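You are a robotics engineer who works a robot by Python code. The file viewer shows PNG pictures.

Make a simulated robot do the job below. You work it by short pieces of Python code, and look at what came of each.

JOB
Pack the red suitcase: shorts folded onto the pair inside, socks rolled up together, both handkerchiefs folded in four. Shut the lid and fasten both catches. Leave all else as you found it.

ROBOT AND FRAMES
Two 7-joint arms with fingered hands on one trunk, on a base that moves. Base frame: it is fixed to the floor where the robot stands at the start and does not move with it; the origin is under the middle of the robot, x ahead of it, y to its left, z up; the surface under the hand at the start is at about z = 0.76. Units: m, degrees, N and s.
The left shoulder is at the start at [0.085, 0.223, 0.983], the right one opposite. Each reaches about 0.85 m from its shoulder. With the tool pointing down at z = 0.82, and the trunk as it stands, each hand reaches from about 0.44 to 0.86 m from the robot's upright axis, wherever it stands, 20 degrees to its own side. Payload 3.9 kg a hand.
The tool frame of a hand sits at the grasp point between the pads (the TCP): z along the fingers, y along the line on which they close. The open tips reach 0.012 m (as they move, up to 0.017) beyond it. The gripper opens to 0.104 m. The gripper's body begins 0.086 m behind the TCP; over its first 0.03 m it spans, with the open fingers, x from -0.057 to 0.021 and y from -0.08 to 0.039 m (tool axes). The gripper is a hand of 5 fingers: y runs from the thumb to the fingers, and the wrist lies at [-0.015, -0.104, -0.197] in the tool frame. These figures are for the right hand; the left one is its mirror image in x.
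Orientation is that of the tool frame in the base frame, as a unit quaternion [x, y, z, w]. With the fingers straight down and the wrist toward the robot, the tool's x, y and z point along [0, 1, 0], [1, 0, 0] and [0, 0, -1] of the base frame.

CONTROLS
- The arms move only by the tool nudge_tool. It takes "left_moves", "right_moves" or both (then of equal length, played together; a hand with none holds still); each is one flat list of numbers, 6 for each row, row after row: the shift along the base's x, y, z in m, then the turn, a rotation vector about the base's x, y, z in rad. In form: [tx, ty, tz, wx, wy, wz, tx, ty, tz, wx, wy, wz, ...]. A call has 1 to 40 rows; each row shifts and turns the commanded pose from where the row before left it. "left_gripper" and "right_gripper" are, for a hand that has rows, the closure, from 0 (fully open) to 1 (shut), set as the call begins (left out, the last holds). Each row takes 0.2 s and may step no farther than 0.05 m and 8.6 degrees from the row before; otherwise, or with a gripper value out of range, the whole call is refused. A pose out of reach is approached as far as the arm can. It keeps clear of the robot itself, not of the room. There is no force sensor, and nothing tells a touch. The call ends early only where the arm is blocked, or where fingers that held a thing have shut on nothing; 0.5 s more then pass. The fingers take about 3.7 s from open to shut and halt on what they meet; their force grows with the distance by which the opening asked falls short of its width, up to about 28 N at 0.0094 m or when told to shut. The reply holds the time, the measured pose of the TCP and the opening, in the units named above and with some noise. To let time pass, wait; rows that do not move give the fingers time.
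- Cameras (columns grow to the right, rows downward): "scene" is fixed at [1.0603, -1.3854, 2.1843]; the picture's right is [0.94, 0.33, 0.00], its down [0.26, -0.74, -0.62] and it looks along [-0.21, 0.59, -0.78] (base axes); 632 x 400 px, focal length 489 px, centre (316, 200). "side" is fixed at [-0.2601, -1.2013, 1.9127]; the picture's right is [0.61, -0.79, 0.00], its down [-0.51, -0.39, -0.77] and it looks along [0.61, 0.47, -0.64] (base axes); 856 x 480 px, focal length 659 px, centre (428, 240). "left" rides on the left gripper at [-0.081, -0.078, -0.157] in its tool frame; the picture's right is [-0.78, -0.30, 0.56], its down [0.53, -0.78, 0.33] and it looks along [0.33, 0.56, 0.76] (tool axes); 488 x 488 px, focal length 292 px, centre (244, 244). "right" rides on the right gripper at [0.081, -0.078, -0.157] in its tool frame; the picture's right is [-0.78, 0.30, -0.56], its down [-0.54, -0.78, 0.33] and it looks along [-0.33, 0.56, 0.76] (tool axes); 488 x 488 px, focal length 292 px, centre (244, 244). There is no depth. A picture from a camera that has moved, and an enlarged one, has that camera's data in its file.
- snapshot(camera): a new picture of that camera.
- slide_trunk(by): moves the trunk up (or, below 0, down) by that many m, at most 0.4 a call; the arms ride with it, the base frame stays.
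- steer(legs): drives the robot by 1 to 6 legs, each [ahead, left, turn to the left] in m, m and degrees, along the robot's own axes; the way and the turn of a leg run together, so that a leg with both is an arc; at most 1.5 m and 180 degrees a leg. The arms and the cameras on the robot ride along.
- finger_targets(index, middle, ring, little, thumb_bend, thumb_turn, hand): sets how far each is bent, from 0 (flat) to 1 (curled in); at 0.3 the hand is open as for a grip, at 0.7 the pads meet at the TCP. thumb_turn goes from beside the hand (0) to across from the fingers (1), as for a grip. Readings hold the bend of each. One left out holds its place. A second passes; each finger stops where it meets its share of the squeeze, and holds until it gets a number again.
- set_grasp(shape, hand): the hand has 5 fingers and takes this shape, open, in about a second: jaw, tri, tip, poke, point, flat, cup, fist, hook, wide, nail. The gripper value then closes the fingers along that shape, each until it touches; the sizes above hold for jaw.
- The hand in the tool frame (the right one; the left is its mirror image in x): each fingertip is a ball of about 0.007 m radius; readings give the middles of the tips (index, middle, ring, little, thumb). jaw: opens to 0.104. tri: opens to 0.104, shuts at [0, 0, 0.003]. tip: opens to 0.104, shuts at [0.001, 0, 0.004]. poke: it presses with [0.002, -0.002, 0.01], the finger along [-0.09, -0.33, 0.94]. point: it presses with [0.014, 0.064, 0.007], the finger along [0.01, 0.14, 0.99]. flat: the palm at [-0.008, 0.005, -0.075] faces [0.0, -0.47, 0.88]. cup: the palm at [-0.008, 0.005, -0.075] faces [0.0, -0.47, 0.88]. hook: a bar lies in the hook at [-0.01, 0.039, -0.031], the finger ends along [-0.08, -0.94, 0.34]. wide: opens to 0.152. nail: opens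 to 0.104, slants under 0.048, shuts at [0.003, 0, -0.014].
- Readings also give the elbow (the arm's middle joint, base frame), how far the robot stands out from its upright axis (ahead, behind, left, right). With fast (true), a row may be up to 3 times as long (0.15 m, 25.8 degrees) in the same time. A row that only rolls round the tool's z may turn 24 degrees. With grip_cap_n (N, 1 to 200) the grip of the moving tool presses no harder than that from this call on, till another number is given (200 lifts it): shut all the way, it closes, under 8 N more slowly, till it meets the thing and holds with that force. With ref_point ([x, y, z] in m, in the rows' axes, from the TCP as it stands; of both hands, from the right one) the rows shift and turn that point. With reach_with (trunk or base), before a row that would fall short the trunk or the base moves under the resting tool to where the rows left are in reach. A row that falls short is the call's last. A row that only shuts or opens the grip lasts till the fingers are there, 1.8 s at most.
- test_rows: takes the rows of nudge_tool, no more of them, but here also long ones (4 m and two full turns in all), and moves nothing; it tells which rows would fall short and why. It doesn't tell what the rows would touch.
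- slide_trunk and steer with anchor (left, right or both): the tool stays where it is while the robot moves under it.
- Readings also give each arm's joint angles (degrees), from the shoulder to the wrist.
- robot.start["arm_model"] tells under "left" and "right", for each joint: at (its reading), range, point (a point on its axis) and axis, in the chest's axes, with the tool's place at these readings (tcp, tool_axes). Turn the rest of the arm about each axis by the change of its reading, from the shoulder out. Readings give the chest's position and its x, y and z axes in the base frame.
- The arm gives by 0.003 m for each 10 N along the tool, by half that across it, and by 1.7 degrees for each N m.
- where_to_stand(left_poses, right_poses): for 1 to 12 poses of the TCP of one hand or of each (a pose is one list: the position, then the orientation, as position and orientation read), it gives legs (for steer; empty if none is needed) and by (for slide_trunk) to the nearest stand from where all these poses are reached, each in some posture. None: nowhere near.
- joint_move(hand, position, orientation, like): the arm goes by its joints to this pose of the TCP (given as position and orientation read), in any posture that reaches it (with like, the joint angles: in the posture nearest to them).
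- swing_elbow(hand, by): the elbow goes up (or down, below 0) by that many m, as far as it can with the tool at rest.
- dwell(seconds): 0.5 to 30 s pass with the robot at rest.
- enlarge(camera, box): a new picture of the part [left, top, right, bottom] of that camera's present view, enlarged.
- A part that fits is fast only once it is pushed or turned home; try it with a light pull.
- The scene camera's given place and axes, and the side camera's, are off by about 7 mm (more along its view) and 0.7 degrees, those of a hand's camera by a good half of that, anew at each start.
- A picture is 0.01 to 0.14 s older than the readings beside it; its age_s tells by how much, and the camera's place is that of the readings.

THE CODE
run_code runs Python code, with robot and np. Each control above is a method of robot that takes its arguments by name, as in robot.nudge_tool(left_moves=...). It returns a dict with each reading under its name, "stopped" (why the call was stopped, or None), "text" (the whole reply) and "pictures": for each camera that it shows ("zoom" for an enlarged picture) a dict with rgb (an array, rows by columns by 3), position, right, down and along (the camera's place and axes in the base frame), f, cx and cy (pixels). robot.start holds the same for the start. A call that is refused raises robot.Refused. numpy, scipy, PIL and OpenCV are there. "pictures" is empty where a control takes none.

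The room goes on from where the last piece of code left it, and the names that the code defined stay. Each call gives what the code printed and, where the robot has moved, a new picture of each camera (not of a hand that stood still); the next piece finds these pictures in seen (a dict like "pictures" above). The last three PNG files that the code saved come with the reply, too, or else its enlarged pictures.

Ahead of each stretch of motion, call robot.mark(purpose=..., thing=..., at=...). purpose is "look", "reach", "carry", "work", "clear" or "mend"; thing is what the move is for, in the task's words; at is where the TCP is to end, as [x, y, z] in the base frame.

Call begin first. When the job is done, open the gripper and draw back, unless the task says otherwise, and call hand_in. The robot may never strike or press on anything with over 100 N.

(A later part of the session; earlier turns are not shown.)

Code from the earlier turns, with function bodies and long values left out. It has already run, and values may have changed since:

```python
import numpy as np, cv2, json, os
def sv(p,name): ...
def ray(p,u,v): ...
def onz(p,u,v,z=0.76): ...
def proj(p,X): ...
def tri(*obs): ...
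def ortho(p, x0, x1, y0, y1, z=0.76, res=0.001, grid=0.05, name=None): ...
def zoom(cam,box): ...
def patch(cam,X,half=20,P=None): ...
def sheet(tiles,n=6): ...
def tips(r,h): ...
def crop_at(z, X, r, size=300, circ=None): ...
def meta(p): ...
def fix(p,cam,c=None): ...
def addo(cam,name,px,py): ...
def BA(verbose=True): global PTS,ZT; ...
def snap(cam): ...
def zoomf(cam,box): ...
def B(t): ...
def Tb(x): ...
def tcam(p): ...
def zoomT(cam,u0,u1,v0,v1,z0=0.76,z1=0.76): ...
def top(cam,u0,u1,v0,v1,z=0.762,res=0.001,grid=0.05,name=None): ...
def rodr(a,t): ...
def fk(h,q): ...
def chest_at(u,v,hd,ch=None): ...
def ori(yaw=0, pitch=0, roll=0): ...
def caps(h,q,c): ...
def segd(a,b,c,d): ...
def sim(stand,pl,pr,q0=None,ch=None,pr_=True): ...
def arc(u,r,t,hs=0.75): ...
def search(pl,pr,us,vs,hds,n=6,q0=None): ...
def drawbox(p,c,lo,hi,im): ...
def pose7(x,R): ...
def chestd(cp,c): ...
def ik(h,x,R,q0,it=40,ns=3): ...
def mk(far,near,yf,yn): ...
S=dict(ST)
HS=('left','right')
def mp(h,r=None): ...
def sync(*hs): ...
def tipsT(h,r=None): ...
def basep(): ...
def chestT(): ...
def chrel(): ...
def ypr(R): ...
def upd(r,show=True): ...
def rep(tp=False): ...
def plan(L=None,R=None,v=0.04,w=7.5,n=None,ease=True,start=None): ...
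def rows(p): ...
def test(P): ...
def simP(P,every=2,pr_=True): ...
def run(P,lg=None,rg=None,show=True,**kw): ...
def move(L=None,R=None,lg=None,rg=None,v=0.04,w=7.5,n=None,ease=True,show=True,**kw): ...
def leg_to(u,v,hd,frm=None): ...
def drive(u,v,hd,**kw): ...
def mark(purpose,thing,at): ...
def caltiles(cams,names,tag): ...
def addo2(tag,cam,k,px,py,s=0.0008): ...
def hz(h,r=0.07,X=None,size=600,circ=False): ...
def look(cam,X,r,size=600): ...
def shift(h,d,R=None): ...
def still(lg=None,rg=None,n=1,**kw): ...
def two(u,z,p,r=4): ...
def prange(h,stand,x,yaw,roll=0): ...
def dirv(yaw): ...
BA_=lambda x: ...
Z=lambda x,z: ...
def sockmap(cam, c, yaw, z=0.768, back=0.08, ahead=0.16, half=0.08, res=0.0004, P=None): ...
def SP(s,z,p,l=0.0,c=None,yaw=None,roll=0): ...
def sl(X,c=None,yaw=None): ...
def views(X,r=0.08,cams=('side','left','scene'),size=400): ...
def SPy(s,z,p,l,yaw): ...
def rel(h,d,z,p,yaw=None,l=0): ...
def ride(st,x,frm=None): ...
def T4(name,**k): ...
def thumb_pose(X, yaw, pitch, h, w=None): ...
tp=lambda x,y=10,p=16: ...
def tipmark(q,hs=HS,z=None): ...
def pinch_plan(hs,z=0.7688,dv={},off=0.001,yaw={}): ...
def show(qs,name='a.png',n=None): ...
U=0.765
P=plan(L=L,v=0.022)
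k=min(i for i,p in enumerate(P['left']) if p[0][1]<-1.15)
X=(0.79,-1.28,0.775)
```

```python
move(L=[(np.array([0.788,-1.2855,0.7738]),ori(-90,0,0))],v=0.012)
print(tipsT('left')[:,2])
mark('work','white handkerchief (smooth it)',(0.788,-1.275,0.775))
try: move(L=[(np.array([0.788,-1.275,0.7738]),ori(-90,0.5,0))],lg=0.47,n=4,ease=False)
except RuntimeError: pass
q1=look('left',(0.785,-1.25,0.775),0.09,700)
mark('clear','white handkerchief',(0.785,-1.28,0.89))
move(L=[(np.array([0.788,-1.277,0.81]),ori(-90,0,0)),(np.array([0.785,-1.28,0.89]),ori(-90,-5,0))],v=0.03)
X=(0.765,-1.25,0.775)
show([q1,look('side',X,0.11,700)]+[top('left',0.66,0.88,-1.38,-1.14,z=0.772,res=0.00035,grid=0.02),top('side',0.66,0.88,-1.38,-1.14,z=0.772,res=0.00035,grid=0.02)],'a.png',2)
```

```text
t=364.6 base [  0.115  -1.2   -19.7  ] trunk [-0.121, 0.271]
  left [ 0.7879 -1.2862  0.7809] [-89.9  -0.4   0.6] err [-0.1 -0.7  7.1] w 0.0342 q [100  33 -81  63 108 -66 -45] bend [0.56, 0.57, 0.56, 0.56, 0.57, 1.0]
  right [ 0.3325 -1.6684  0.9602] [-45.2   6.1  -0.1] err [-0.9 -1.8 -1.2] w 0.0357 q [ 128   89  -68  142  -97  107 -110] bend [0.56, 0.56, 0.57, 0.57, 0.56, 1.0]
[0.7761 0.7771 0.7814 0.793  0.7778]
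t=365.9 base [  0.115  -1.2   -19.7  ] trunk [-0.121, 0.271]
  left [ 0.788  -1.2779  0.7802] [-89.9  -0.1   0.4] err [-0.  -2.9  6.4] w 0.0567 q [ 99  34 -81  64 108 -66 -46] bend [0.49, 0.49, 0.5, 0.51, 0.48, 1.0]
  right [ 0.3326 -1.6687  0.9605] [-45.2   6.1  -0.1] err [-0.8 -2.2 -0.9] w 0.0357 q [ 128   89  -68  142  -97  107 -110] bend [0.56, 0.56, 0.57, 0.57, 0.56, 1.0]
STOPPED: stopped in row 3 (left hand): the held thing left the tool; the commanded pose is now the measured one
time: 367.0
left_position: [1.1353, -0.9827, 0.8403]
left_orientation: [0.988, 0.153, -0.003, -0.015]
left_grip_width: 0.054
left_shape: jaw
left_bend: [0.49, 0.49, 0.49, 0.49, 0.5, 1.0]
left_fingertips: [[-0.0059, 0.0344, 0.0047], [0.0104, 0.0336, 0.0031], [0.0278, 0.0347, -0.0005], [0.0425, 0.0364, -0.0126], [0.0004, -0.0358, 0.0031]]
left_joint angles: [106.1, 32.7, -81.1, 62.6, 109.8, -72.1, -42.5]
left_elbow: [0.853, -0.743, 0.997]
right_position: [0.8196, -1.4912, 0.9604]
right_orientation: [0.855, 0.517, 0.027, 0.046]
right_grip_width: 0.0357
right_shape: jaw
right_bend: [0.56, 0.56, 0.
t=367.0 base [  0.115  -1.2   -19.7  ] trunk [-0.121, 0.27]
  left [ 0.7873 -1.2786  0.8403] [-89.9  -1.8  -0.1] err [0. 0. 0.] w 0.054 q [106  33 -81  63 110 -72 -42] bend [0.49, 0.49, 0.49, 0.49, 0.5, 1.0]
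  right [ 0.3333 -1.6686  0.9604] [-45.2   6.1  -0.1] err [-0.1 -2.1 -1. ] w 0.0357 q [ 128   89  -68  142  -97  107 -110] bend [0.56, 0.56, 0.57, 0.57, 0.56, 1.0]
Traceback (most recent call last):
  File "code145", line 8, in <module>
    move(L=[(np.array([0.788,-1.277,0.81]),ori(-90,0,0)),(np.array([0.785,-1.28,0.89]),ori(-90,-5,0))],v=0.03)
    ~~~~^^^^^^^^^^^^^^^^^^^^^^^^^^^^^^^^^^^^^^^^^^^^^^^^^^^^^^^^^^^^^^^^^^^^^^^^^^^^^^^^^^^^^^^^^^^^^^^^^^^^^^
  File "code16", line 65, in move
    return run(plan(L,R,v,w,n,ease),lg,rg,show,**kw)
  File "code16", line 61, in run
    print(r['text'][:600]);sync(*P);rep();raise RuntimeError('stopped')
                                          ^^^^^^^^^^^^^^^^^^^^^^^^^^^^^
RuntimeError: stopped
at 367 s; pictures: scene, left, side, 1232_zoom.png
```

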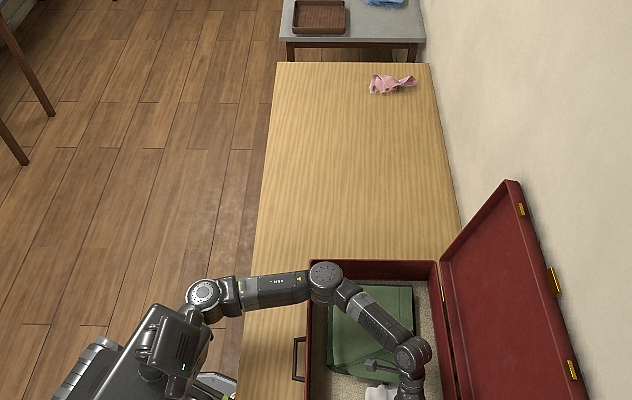

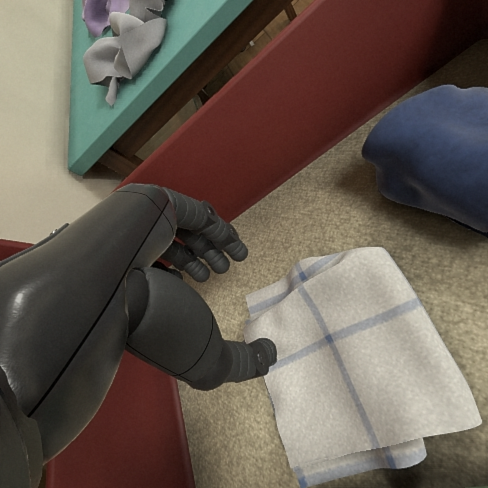

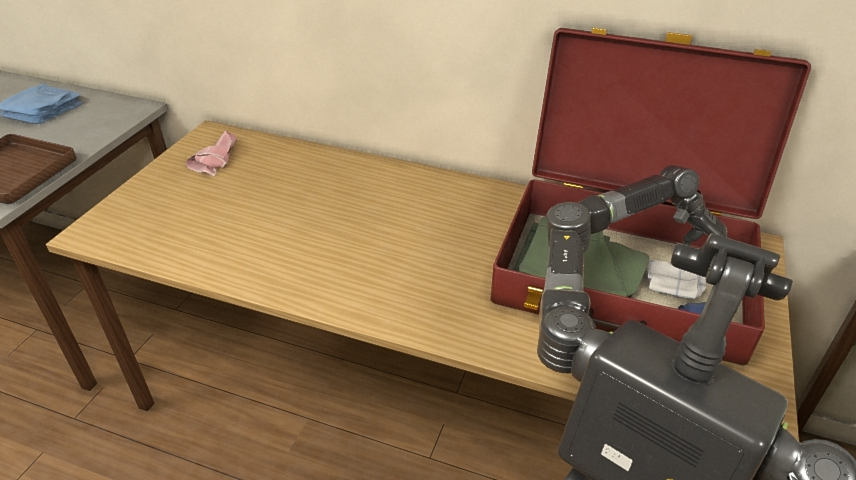

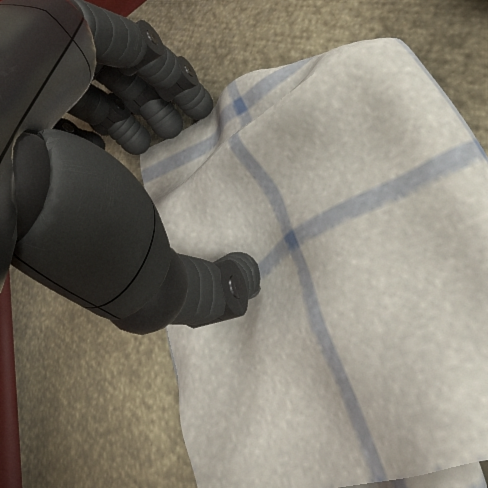

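```python
X=(0.765,-1.25,0.775)
show([look('left',X,0.11,700),look('side',X,0.11,700)]+[top('left',0.66,0.88,-1.38,-1.14,z=0.774,res=0.00035,grid=0.02),top('side',0.66,0.88,-1.38,-1.14,z=0.774,res=0.00035,grid=0.02)],'a.png',2)
X=(0.87,0.22,0.78)
show([look('side',X,0.14,800),look('scene',X,0.14,800)],'b.png')
```

```text
at 367 s; pictures: a.png, b.png
```

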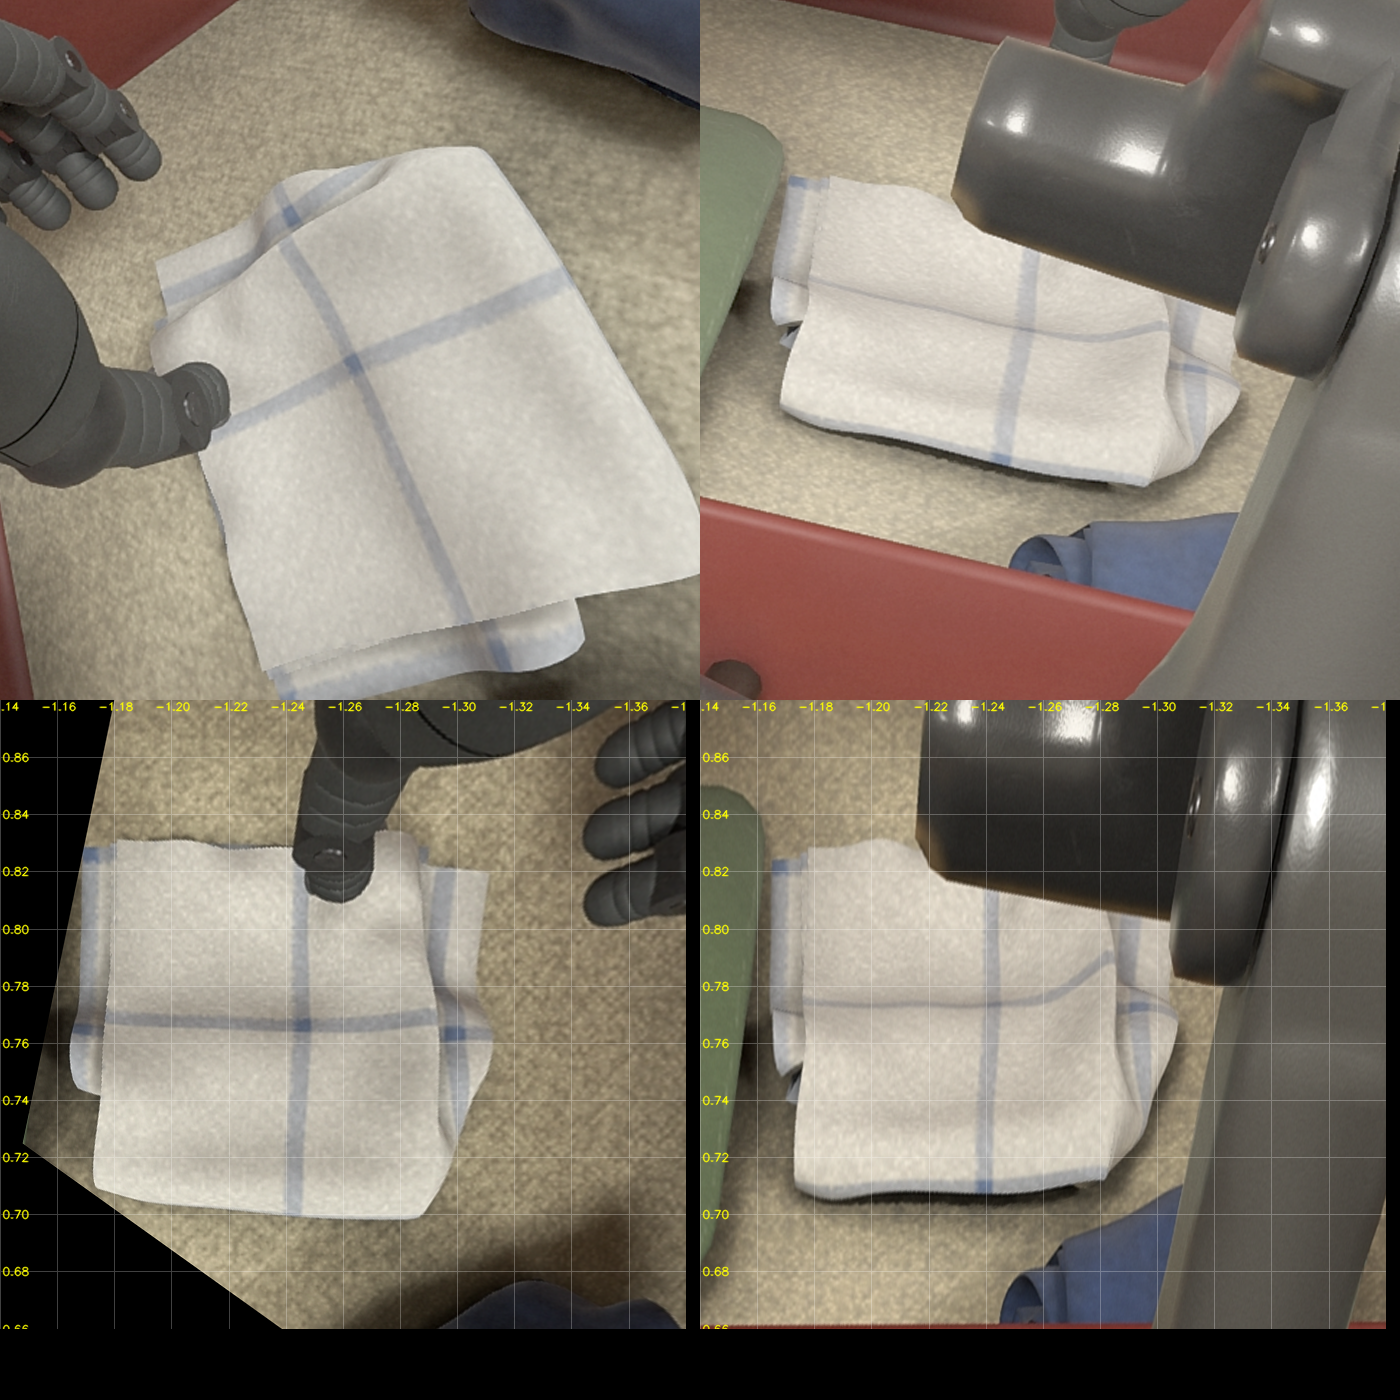

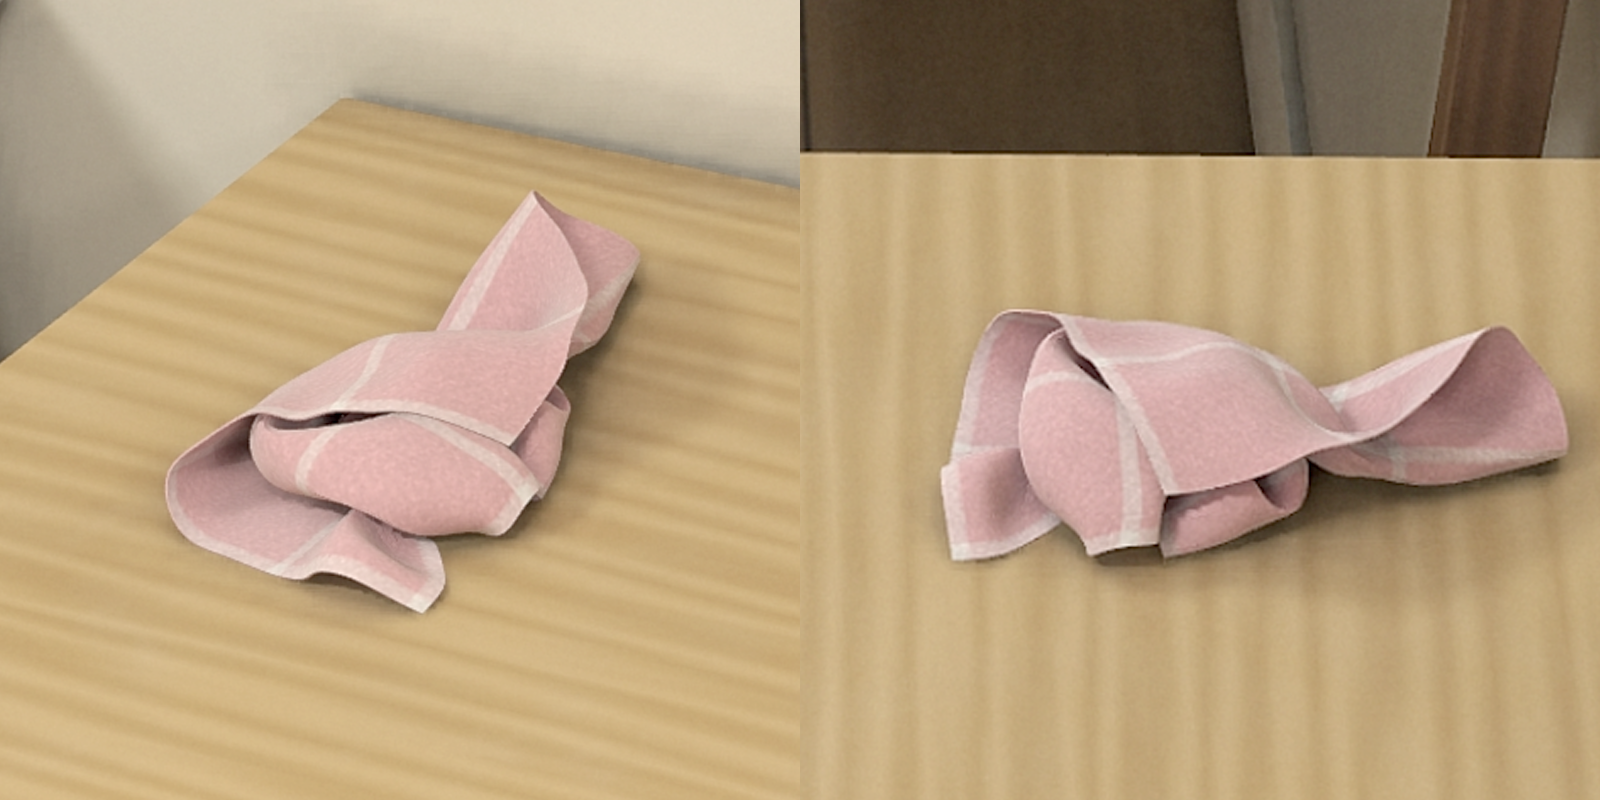

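```python
X=(0.955,0.21,0.785)
ps=look('side',X,0.07,900);pc=look('scene',X,0.07,900)
show([ps,pc],'a.png')
```

```text
at 367 s; pictures: a.png
```

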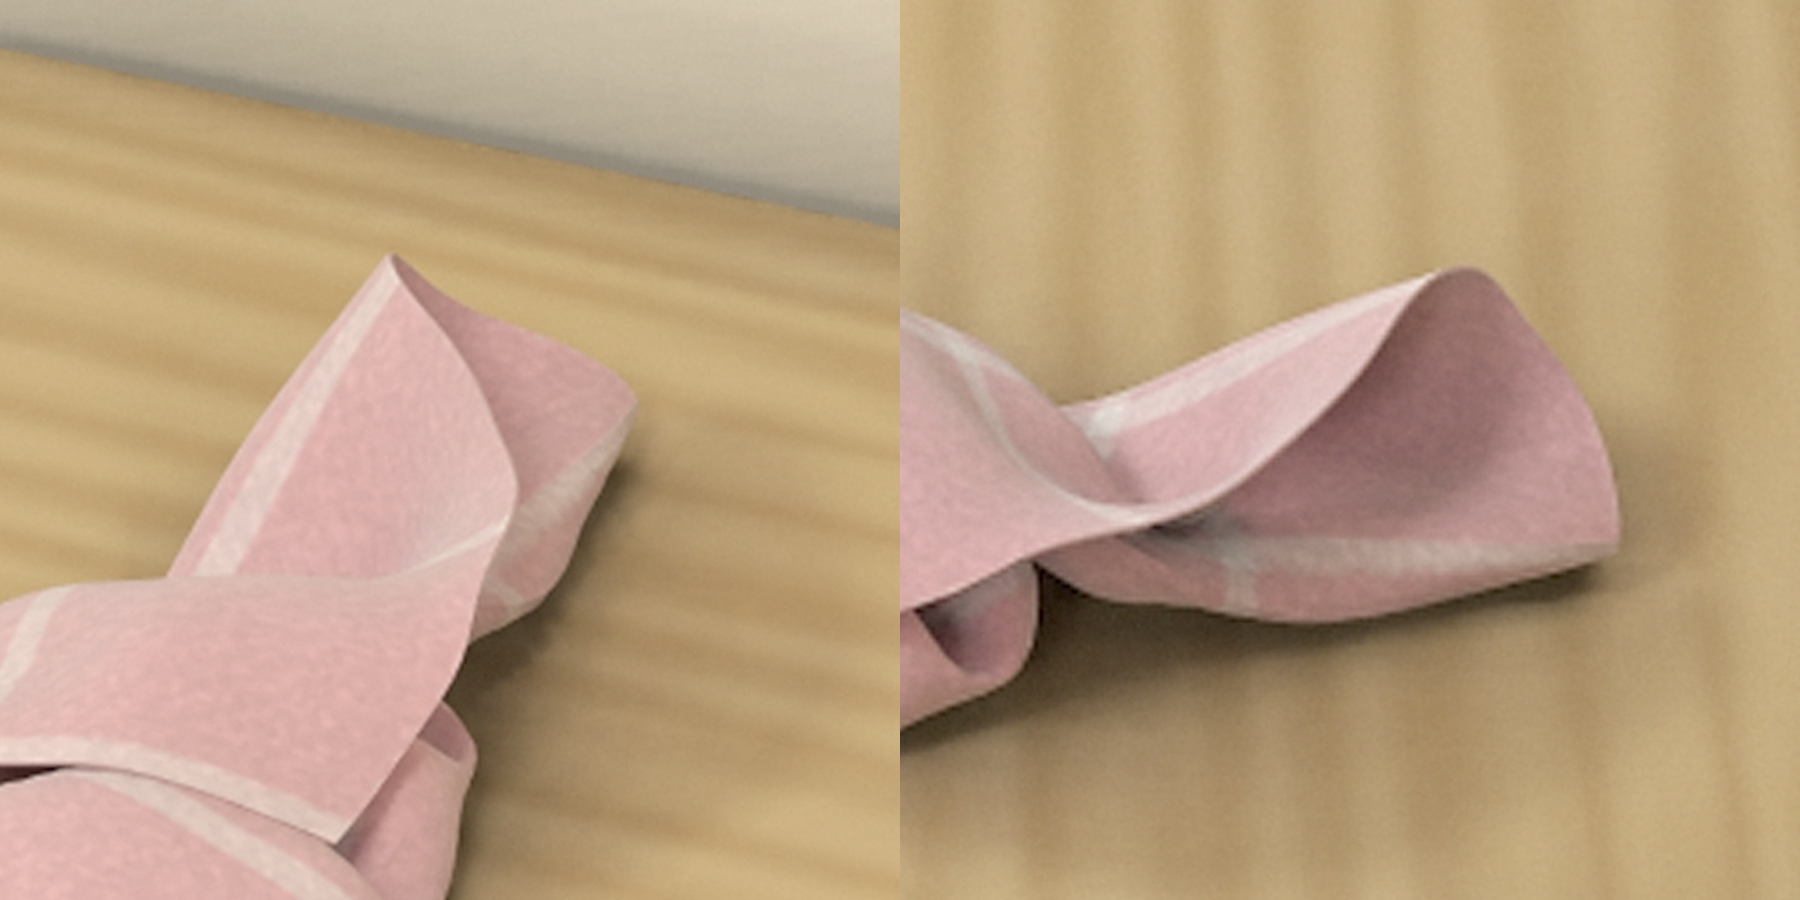

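```python
for n,a,b in [('peak',(392,256),(555,268)),('midline top',(395,280),(535,280)),('1/4 mark',(512,520),(255,520)),('3/4 mark',(630,425),(716,550)),('midline low',(290,430),(340,360))]:
    print(n,tri((ps,*a),(pc,*b)))
def epi(pa,xy,pb,zs):
    return [(z,np.round(onz(pa,*xy,z),3),np.round(proj(pb,onz(pa,*xy,z)))) for z in zs]
for o in epi(ps,(290,430),pc,(0.785,0.79,0.795,0.80)): print(o)
for o in epi(ps,(470,310),pc,(0.78,0.785,0.79,0.795,0.80)): print(o)
for o in epi(ps,(470,375),pc,(0.79,0.795,0.80,0.805)): print(o)
```

```text
peak (array([0.9694, 0.2246, 0.8086]), [0.00011407057524374272, 0.00011407057524361667])
midline top (array([0.9663, 0.2228, 0.8069]), [0.0004675979694132587, 0.00046759796941347884])
1/4 mark (array([0.9197, 0.1724, 0.8   ]), [3.1979072826436444e-05, 3.1979072826525396e-05])
3/4 mark (array([0.9991, 0.2104, 0.7655]), [0.0004572352131658378, 0.00045723521316589976])
midline low (array([0.9385, 0.225 , 0.7929]), [0.0018129001620957488, 0.0018129001620958674])
(0.785, array([0.952, 0.237, 0.785]), array([412., 343.]))
(0.79, array([0.945, 0.231, 0.79 ]), array([375., 340.]))
(0.795, array([0.938, 0.225, 0.795]), array([338., 336.]))
(0.8, array([0.931, 0.219, 0.8  ]), array([301., 332.]))
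(0.78, array([1.   , 0.237, 0.78 ]), array([718., 371.]))
(0.785, array([0.993, 0.231, 0.785]), array([681., 367.]))
(0.79, array([0.986, 0.226, 0.79 ]), array([644., 363.]))
(0.795, array([0.979, 0.22 , 0.795]), array([606., 359.]))
(0.8, array([0.972, 0.214, 0.8  ]), array([569., 355.]))
(0.79, array([0.969, 0.214, 0.79 ]), array([540., 407.]))
(0.795, array([0.962, 0.209, 0.795]), array([503., 403.]))
(0.8, array([0.955, 0.203, 0.8  ]), array([465., 399.]))
(0.805, array([0.948, 0.197, 0.805]), array([427., 395.]))
at 367 s; pictures: none, as the robot has not moved
```

```python
st=(0.125,0.03,0)
pg=[(np.array([0.80,0.24,0.97]),ori(-90,0,25)),(np.array([0.93,0.222,0.85]),ori(-90,0,38)),(np.array([0.963,0.217,0.795]),ori(-90,0,38))]
w,q=sim(st,pg,None,q0={h:S[h+'_joint angles'] for h in HS},ch=chrel(),pr_=True)
x=ride(st,pg[0][0]);yw=-90+basep()[2]-st[2];print(x,yw)
P=plan(L=[(np.array([0.79,-1.27,0.92]),ori(-95,0,8)),(x,ori(yw,0,25))],v=0.035);r=test(P);print(simP(P,pr_=False))
```

```text
0 L [114  39 -73  63 111 -77 -72] 0.000 R [ 128   89  -68  142  -97  107 -110] 0.000 arms 0.330 upper-upper chest 0.167 elz 1.04 1.00
1 L [ 102   21  -70   30  110  -61 -103] 0.000 R [ 128   89  -68  142  -97  107 -110] 0.000 arms 0.330 upper-upper chest 0.167 elz 0.98 1.00
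2 L [ 101    8  -67    4  114  -61 -121] 0.019 R [ 128   89  -68  142  -97  107 -110] 0.000 arms 0.330 upper-upper chest 0.167 elz 0.97 1.00
[ 0.8217 -1.2295  0.97  ] -109.7
every row is in reach
left fingertips at the last pose, as now bent (base frame): [[1.148, -0.961, 0.964], [1.163, -0.96, 0.972], [1.177, -0.962, 0.982], [1.186, -0.964, 0.999], [1.156, -0.89, 0.967]]
[np.float64(1.3720280817365162e-12), np.float64(0.3301000566494871), np.float64(0.16672103114589745)]
at 367 s; pictures: scene, side
```

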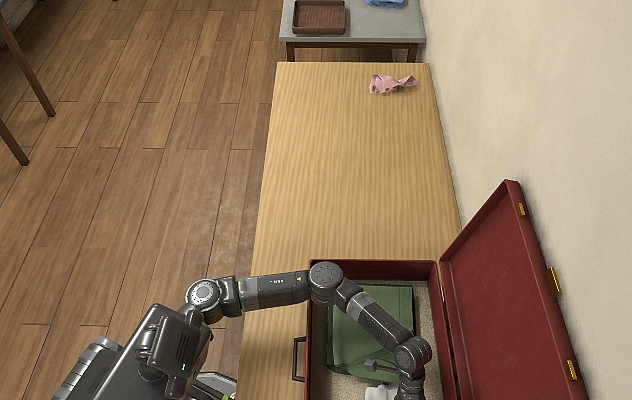

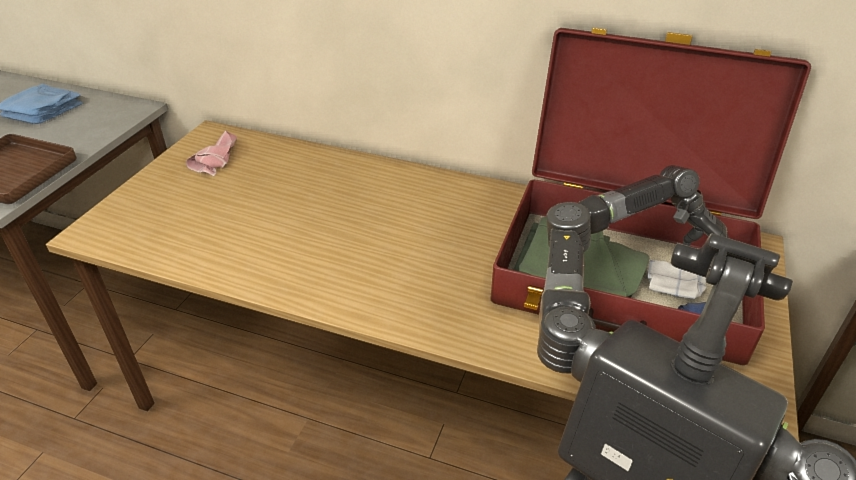

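```python
for st in [(0.125,0.05,-10),(0.125,0.08,-12),(0.13,0.08,-6),(0.125,0.1,-15)]:
  for yw,ro in[(-90,38),(-80,38),(-80,45)]:
    pg=[(np.array([0.80,0.24,0.97]),ori(yw,0,25)),(np.array([0.93,0.222,0.85]),ori(yw,0,ro)),(np.array([0.963,0.217,0.795]),ori(yw,0,ro))]
    w,q=sim(st,pg,None,q0={h:S[h+'_joint angles'] for h in HS},ch=chrel(),pr_=False);print(st,yw,ro,np.round(w,3),np.round(q['left']).astype(int))
```

```text
(0.125, 0.05, -10) -90 38 [0.    0.33  0.167] [  97   32  -71   34  112  -55 -104]
(0.125, 0.05, -10) -80 38 [0.    0.33  0.167] [ 97  36 -76  46 103 -46 -84]
(0.125, 0.05, -10) -80 45 [0.    0.33  0.167] [ 95  40 -77  55  99 -37 -81]
(0.125, 0.08, -12) -90 38 [0.    0.33  0.167] [ 96  35 -72  41 110 -52 -98]
(0.125, 0.08, -12) -80 38 [0.    0.33  0.167] [ 97  38 -78  50 100 -43 -78]
(0.125, 0.08, -12) -80 45 [0.    0.33  0.167] [ 96  42 -80  59  95 -35 -74]
(0.13, 0.08, -6) -90 38 [0.    0.33  0.167] [  98   22  -71   29  110  -55 -104]
(0.13, 0.08, -6) -80 38 [0.    0.33  0.167] [ 97  27 -76  42 101 -45 -82]
(0.13, 0.08, -6) -80 45 [0.    0.33  0.167] [ 96  31 -78  51  95 -36 -78]
(0.125, 0.1, -15) -90 38 [0.    0.33  0.167] [ 96  40 -74  47 108 -50 -93]
(0.125, 0.1, -15) -80 38 [0.    0.33  0.167] [ 97  42 -80  55  98 -42 -73]
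(0.125, 0.1, -15) -80 45 [0.    0.33  0.167] [ 96  45 -82  63  91 -33 -68]
at 367 s; pictures: none, as the robot has not moved
```

```python
st=(0.122,0.06,-10)
x=ride(st,(0.80,0.235,0.97));yw=-82+basep()[2]-st[2];print(x,yw)
P=plan(L=[(np.array([0.79,-1.24,0.92]),ori(-90,0,8)),(x,ori(yw,0,25))],v=0.035);r=test(P);print(simP(P,pr_=False))
mark('reach','pink handkerchief',(0.963,0.217,0.795))
if r['text'].startswith('every'):
    run(P,lg=0.6,show=False)
    drive(*st)
    L=[(np.array([0.90,0.225,0.885]),ori(-82,0,36)),(np.array([0.945,0.219,0.83]),ori(-82,0,40))]
    P=plan(L=L,v=0.03);r=test(P)
    if r['text'].startswith('every'): run(P)
    X=(0.96,0.215,0.79)
    Q={c:look(c,X,0.07,600) for c in('left','side','scene')};show(list(Q.values()),'a.png',3)
```

```text
[ 0.8132 -1.1414  0.97  ] -91.7
every row is in reach
left fingertips at the last pose, as now bent (base frame): [[1.124, -0.879, 0.964], [1.139, -0.874, 0.972], [1.152, -0.871, 0.982], [1.161, -0.871, 0.999], [1.11, -0.809, 0.967]]
[np.float64(1.0038880733280032e-12), np.float64(0.33010005651671565), np.float64(0.16672103114589745)]
t=375.9 base [ 0.115  0.091 -9.2  ] trunk [-0.121, 0.27]
  left [0.791  0.2779 0.9696] [-81.2   0.2  24.8] err [0. 0. 0.] w 0.0408 q [115  54 -74  80 103 -72 -52] bend [0.54, 0.54, 0.53, 0.53, 0.54, 1.0]
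  right [ 0.4157 -0.3268  0.9615] [-34.8   6.3  -0.2] err [0. 0. 0.] w 0.0357 q [ 128   89  -68  142  -97  107 -110] bend [0.56, 0.56, 0.57, 0.57, 0.56, 1.0]
every row is in reach
left fingertips at the last pose, as now bent (base frame): [[0.846, 0.466, 0.823], [0.858, 0.471, 0.834], [0.867, 0.475, 0.847], [0.872, 0.474, 0.867], [0.825, 0.519, 0.828]]
t=378.6 base [ 0.115  0.091 -9.2  ] trunk [-0.121, 0.27]
  left [0.9451 0.217  0.8304] [-82.   -0.1  40.1] err [ 0.1 -2.   0.4] w 0.0408 q [ 98  34 -74  53  96 -46 -76] bend [0.54, 0.54, 0.53, 0.53, 0.54, 1.0]
  right [ 0.4155 -0.3293  0.9606] [-34.7   6.1  -0.1] err [-0.1 -2.5 -0.9] w 0.0357 q [ 128   89  -68  142  -97  107 -110] bend [0.56, 0.56, 0.57, 0.57, 0.56, 1.0]
at 379 s; pictures: scene, right, left, side, a.png
```

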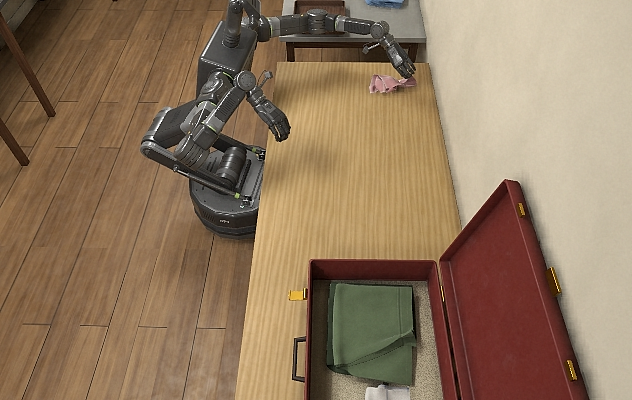

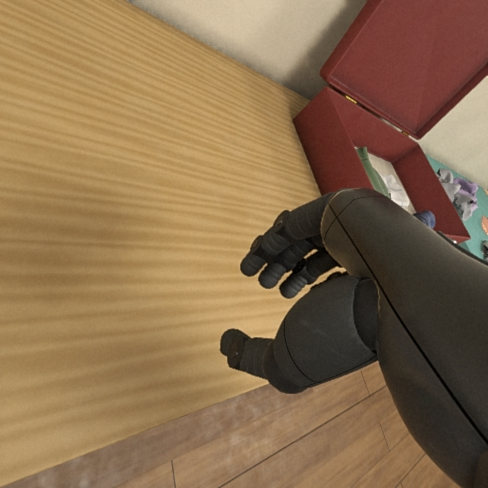

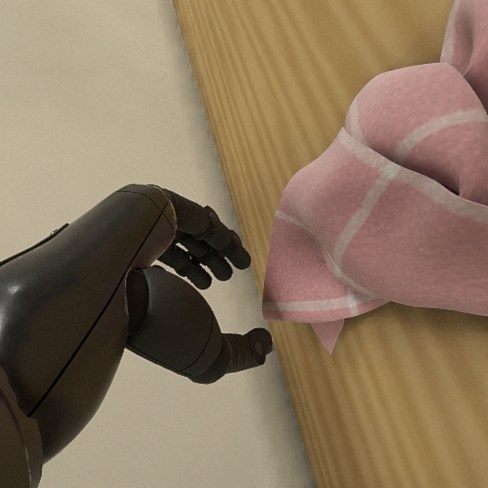

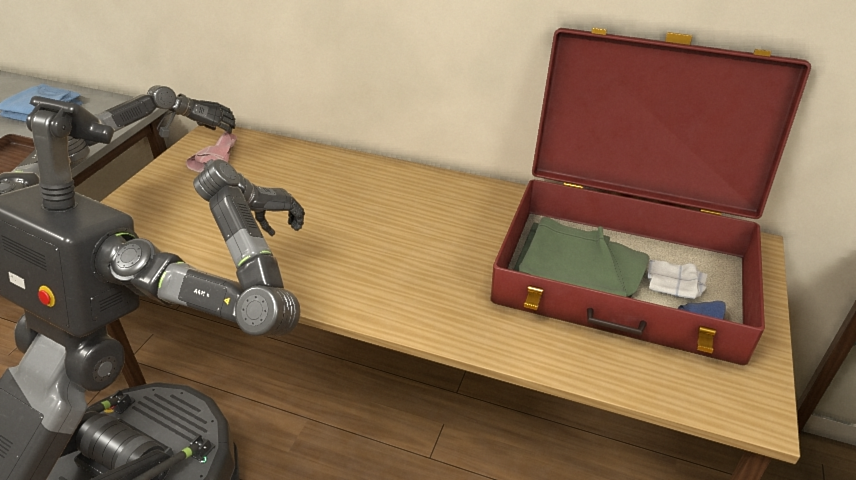

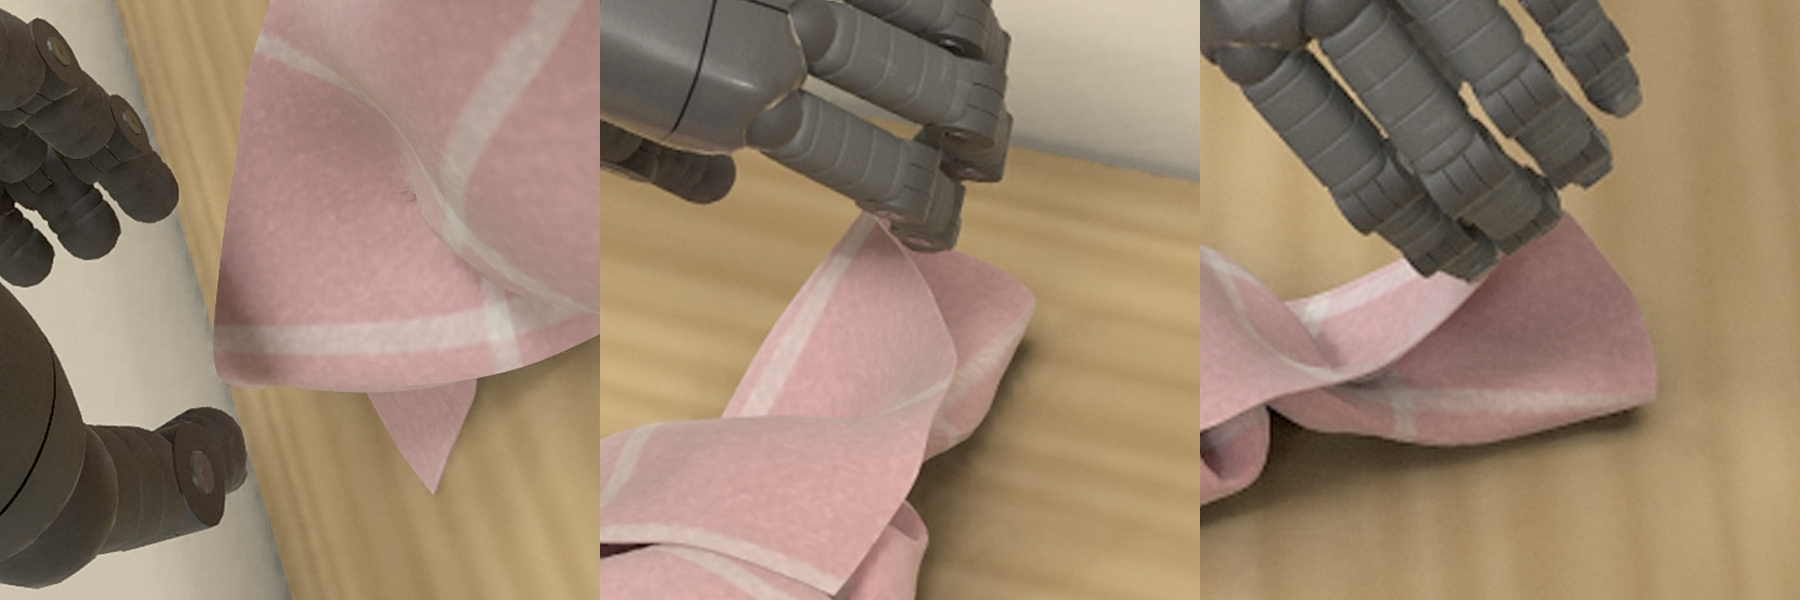

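```python
print(tri((Q['left'],216,375),(Q['side'],275,210)))
move(L=[(np.array([0.960,0.218,0.789]),ori(-82,0,40))],v=0.02,show=False)
q1=look('left',(0.96,0.215,0.79),0.06,600)
still(lg=1)
show([q1,look('left',(0.96,0.215,0.79),0.06,600),look('scene',(0.95,0.21,0.79),0.08,600)],'a.png',3)
```

```text
(array([0.9708, 0.225 , 0.8087]), [0.0023114407770662444, 0.002311440777066315])
t=382.0 base [ 0.115  0.091 -9.2  ] trunk [-0.121, 0.27]
  left [0.9598 0.2164 0.789 ] [-82.   -0.1  40.1] err [-0.2 -1.6  0. ] w 0.0 q [ 94  30 -72  45  97 -44 -84] bend [0.69, 0.72, 0.72, 0.72, 0.7, 1.0]
  right [ 0.4156 -0.3293  0.9606] [-34.7   6.1  -0.1] err [-0.1 -2.5 -0.9] w 0.0357 q [ 128   89  -68  142  -97  107 -110] bend [0.56, 0.56, 0.57, 0.57, 0.56, 1.0]
at 382 s; pictures: scene, left, side, a.png
```

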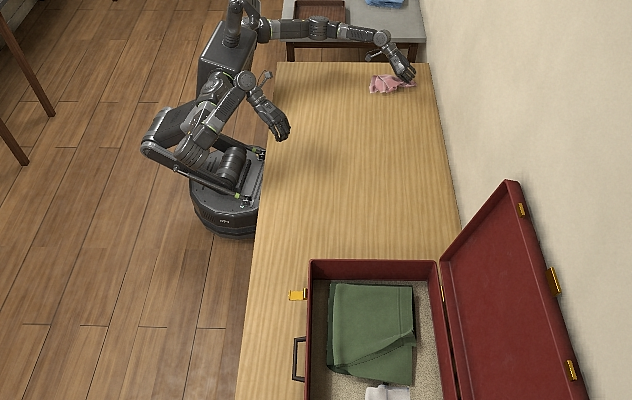

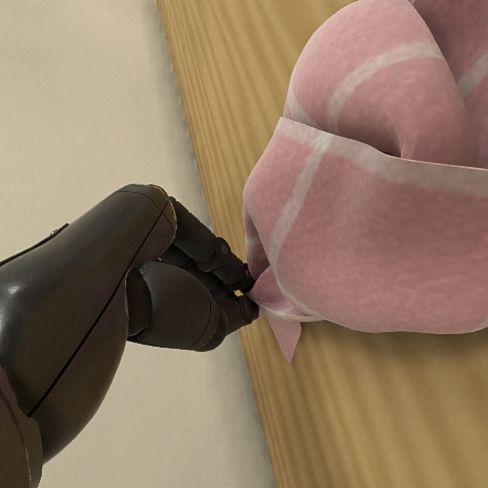

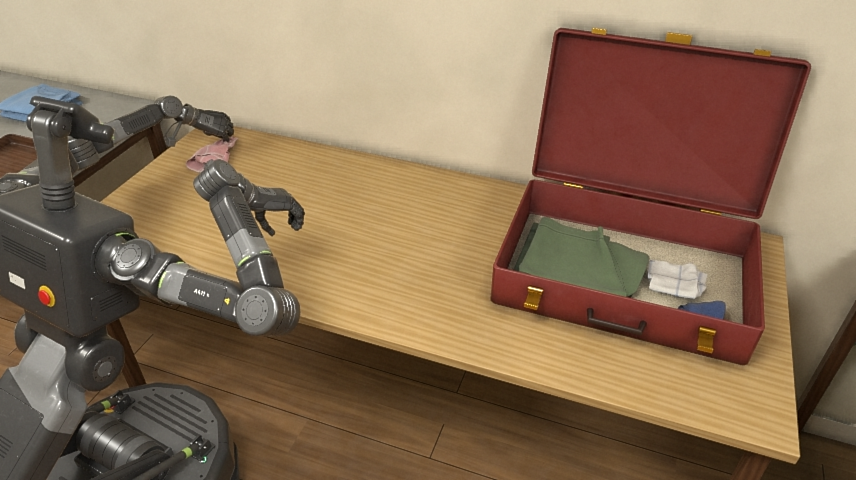

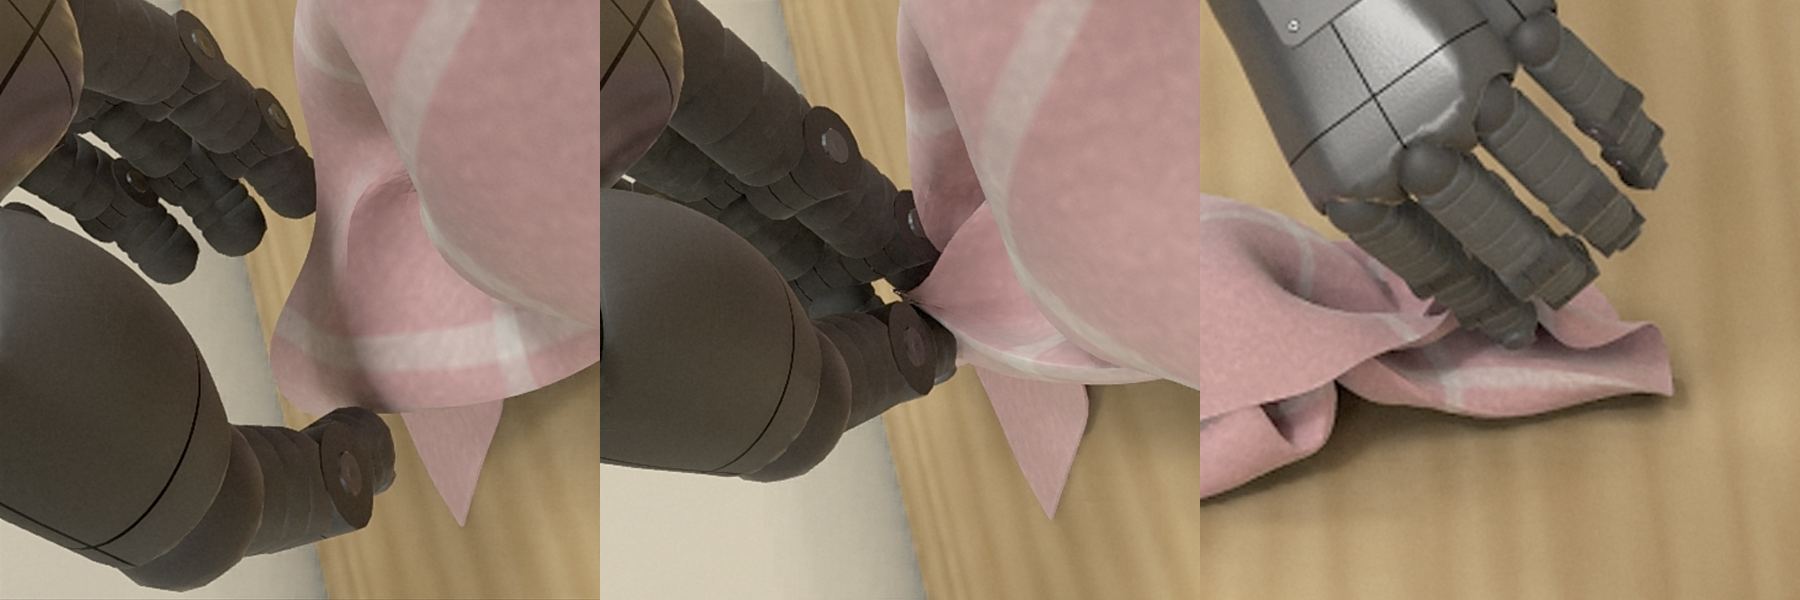

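```python
L=[(np.array([0.945,0.215,0.86]),ori(-80,3,36)),(np.array([0.85,0.19,1.0]),ori(-62,20,20)),(np.array([0.68,0.13,1.12]),ori(-35,38,0))]
P=plan(L=L,v=0.035);r=test(P);print(simP(P,pr_=False))
mark('work','pink handkerchief (shake it open)',L[-1][0])
if r['text'].startswith('every'):
    run(P)
    X=mp('left')[0]-[0,0,0.14]
    Q={c:look(c,X,0.17,660) for c in('side','scene')};Q['left']=tcam(snap('left'));show(list(Q.values()),'a.png',3)
```

```text
every row is in reach
left fingertips at the last pose, as now bent (base frame): [[0.612, 0.319, 1.119], [0.613, 0.338, 1.117], [0.618, 0.354, 1.119], [0.617, 0.37, 1.131], [0.608, 0.329, 1.115]]
[np.float64(6.822440539674894e-11), np.float64(0.3301000559590382), np.float64(0.14719454425805287)]
t=385.6 base [ 0.115  0.091 -9.2  ] trunk [-0.121, 0.27]
  left [0.6801 0.1288 1.1204] [-35.2  37.8  -0. ] err [ 0.1 -1.2  0.4] w 0.0 q [126  55 -70 116  69 -60  47] bend [0.69, 0.72, 0.72, 0.72, 0.7, 1.0]
  right [ 0.416  -0.3292  0.9604] [-34.7   6.1  -0.1] err [ 0.3 -2.4 -1.1] w 0.0357 q [ 127   89  -68  142  -98  106 -110] bend [0.56, 0.56, 0.57, 0.57, 0.56, 1.0]
at 386 s; pictures: scene, left, side, a.png
```

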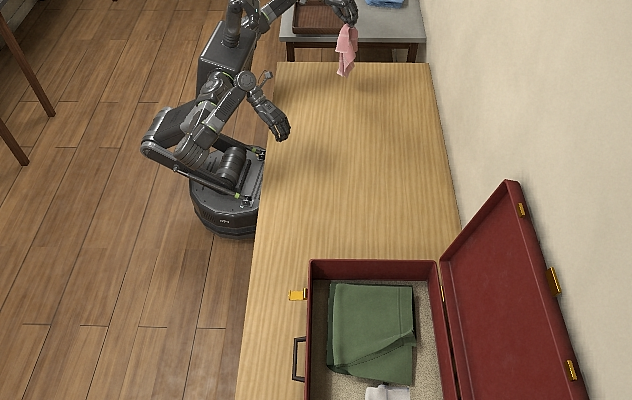

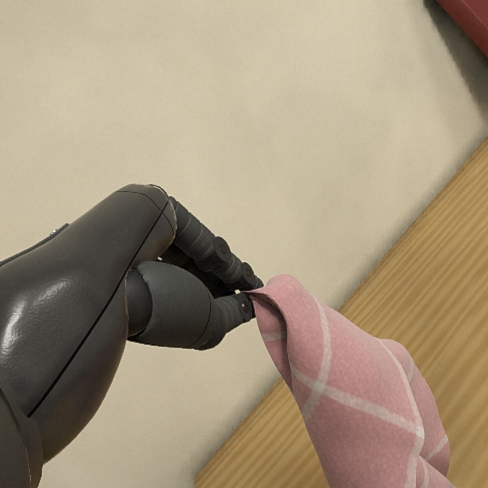

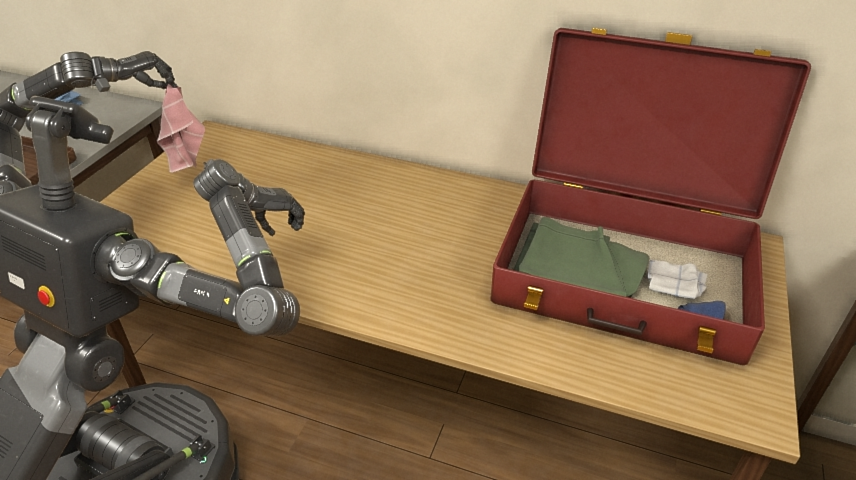

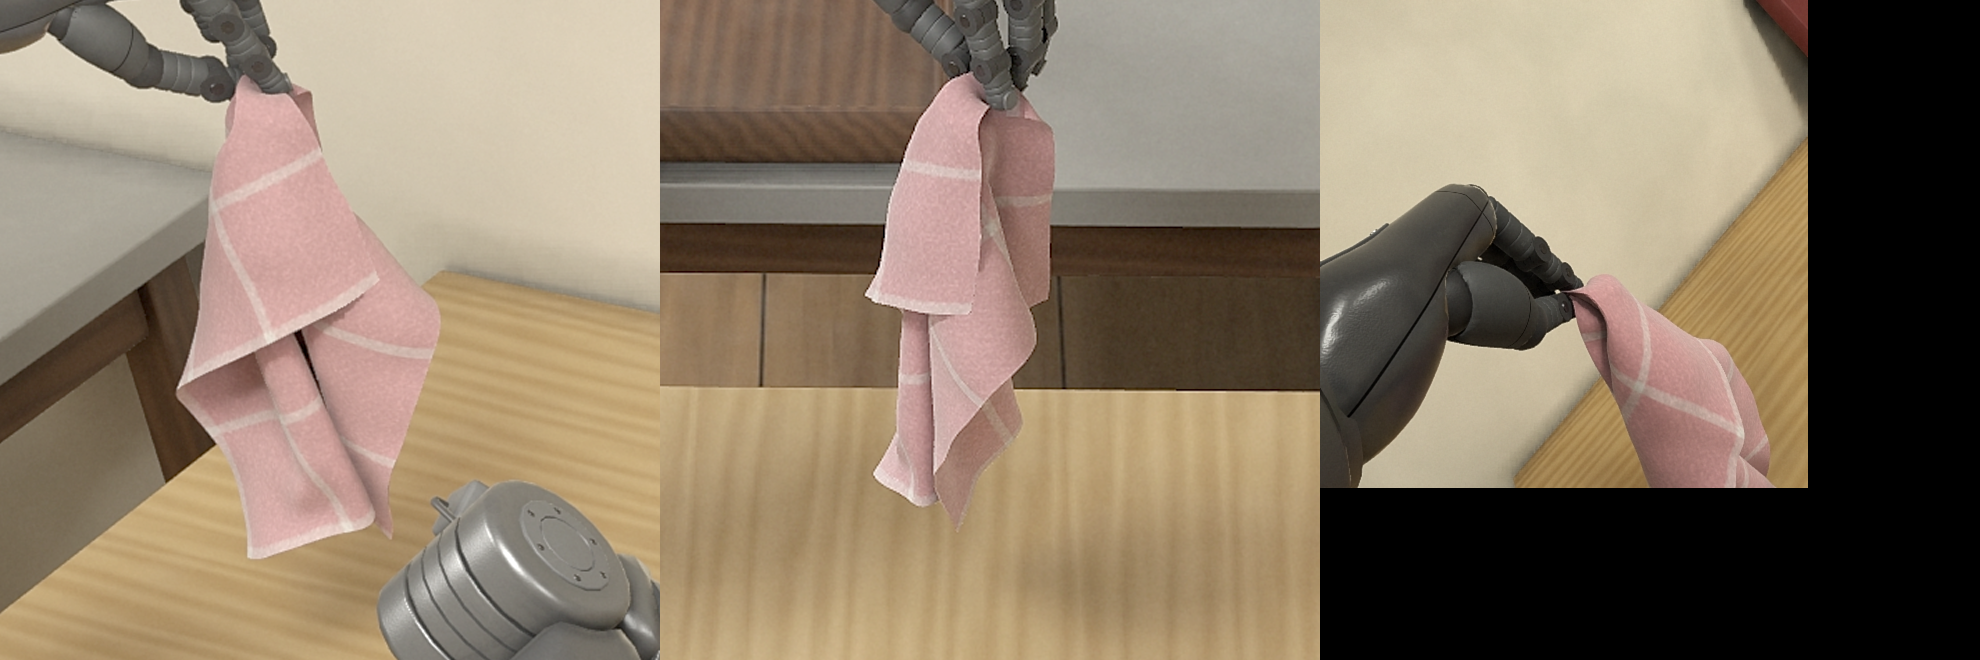

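```python
a,b=Q['side'],Q['scene']
for n,p,q in [('P2',(378,280),(310,314)),('P2 edge 1/4',(321,150),(319,176)),('hem 1/4',(270,335),(227,304)),('hem turn',(178,387),(206,294)),('P1',(250,557),(214,472)),('P4',(392,540),(298,530)),('x',(215,207),(245,165)),('bottom 1/4',(345,530),(255,498)),('far edge',(435,355),(320,405))]:
    print(n,tri((a,*p),(b,*q)))
print(mp('left')[0])
```

```text
P2 (array([0.6672, 0.0779, 1.0252]), [0.000764584200562131, 0.000764584200561952])
P2 edge 1/4 (array([0.6692, 0.0942, 1.0925]), [0.0011630477510238637, 0.0011630477510238435])
hem 1/4 (array([0.6266, 0.1165, 1.0066]), [0.002336885366824186, 0.0023368853668238885])
hem turn (array([0.6166, 0.1759, 0.9713]), [0.0012177271575865706, 0.0012177271575866831])
P1 (array([0.6232, 0.168 , 0.8657]), [0.0016906134699656537, 0.0016906134699657394])
P4 (array([0.6677, 0.1139, 0.8644]), [0.0015639701308246805, 0.001563970130824477])
x (array([0.6339, 0.1363, 1.0716]), [0.0009042795357310342, 0.0009042795357311518])
bottom 1/4 (array([0.6444, 0.1208, 0.8818]), [6.200445412922221e-05, 6.200445412895376e-05])
far edge (array([0.6736, 0.0599, 0.9833]), [0.00016454726693121346, 0.0001645472669314046])
[0.6801 0.1288 1.1204]
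at 386 s; pictures: none, as the robot has not moved
```

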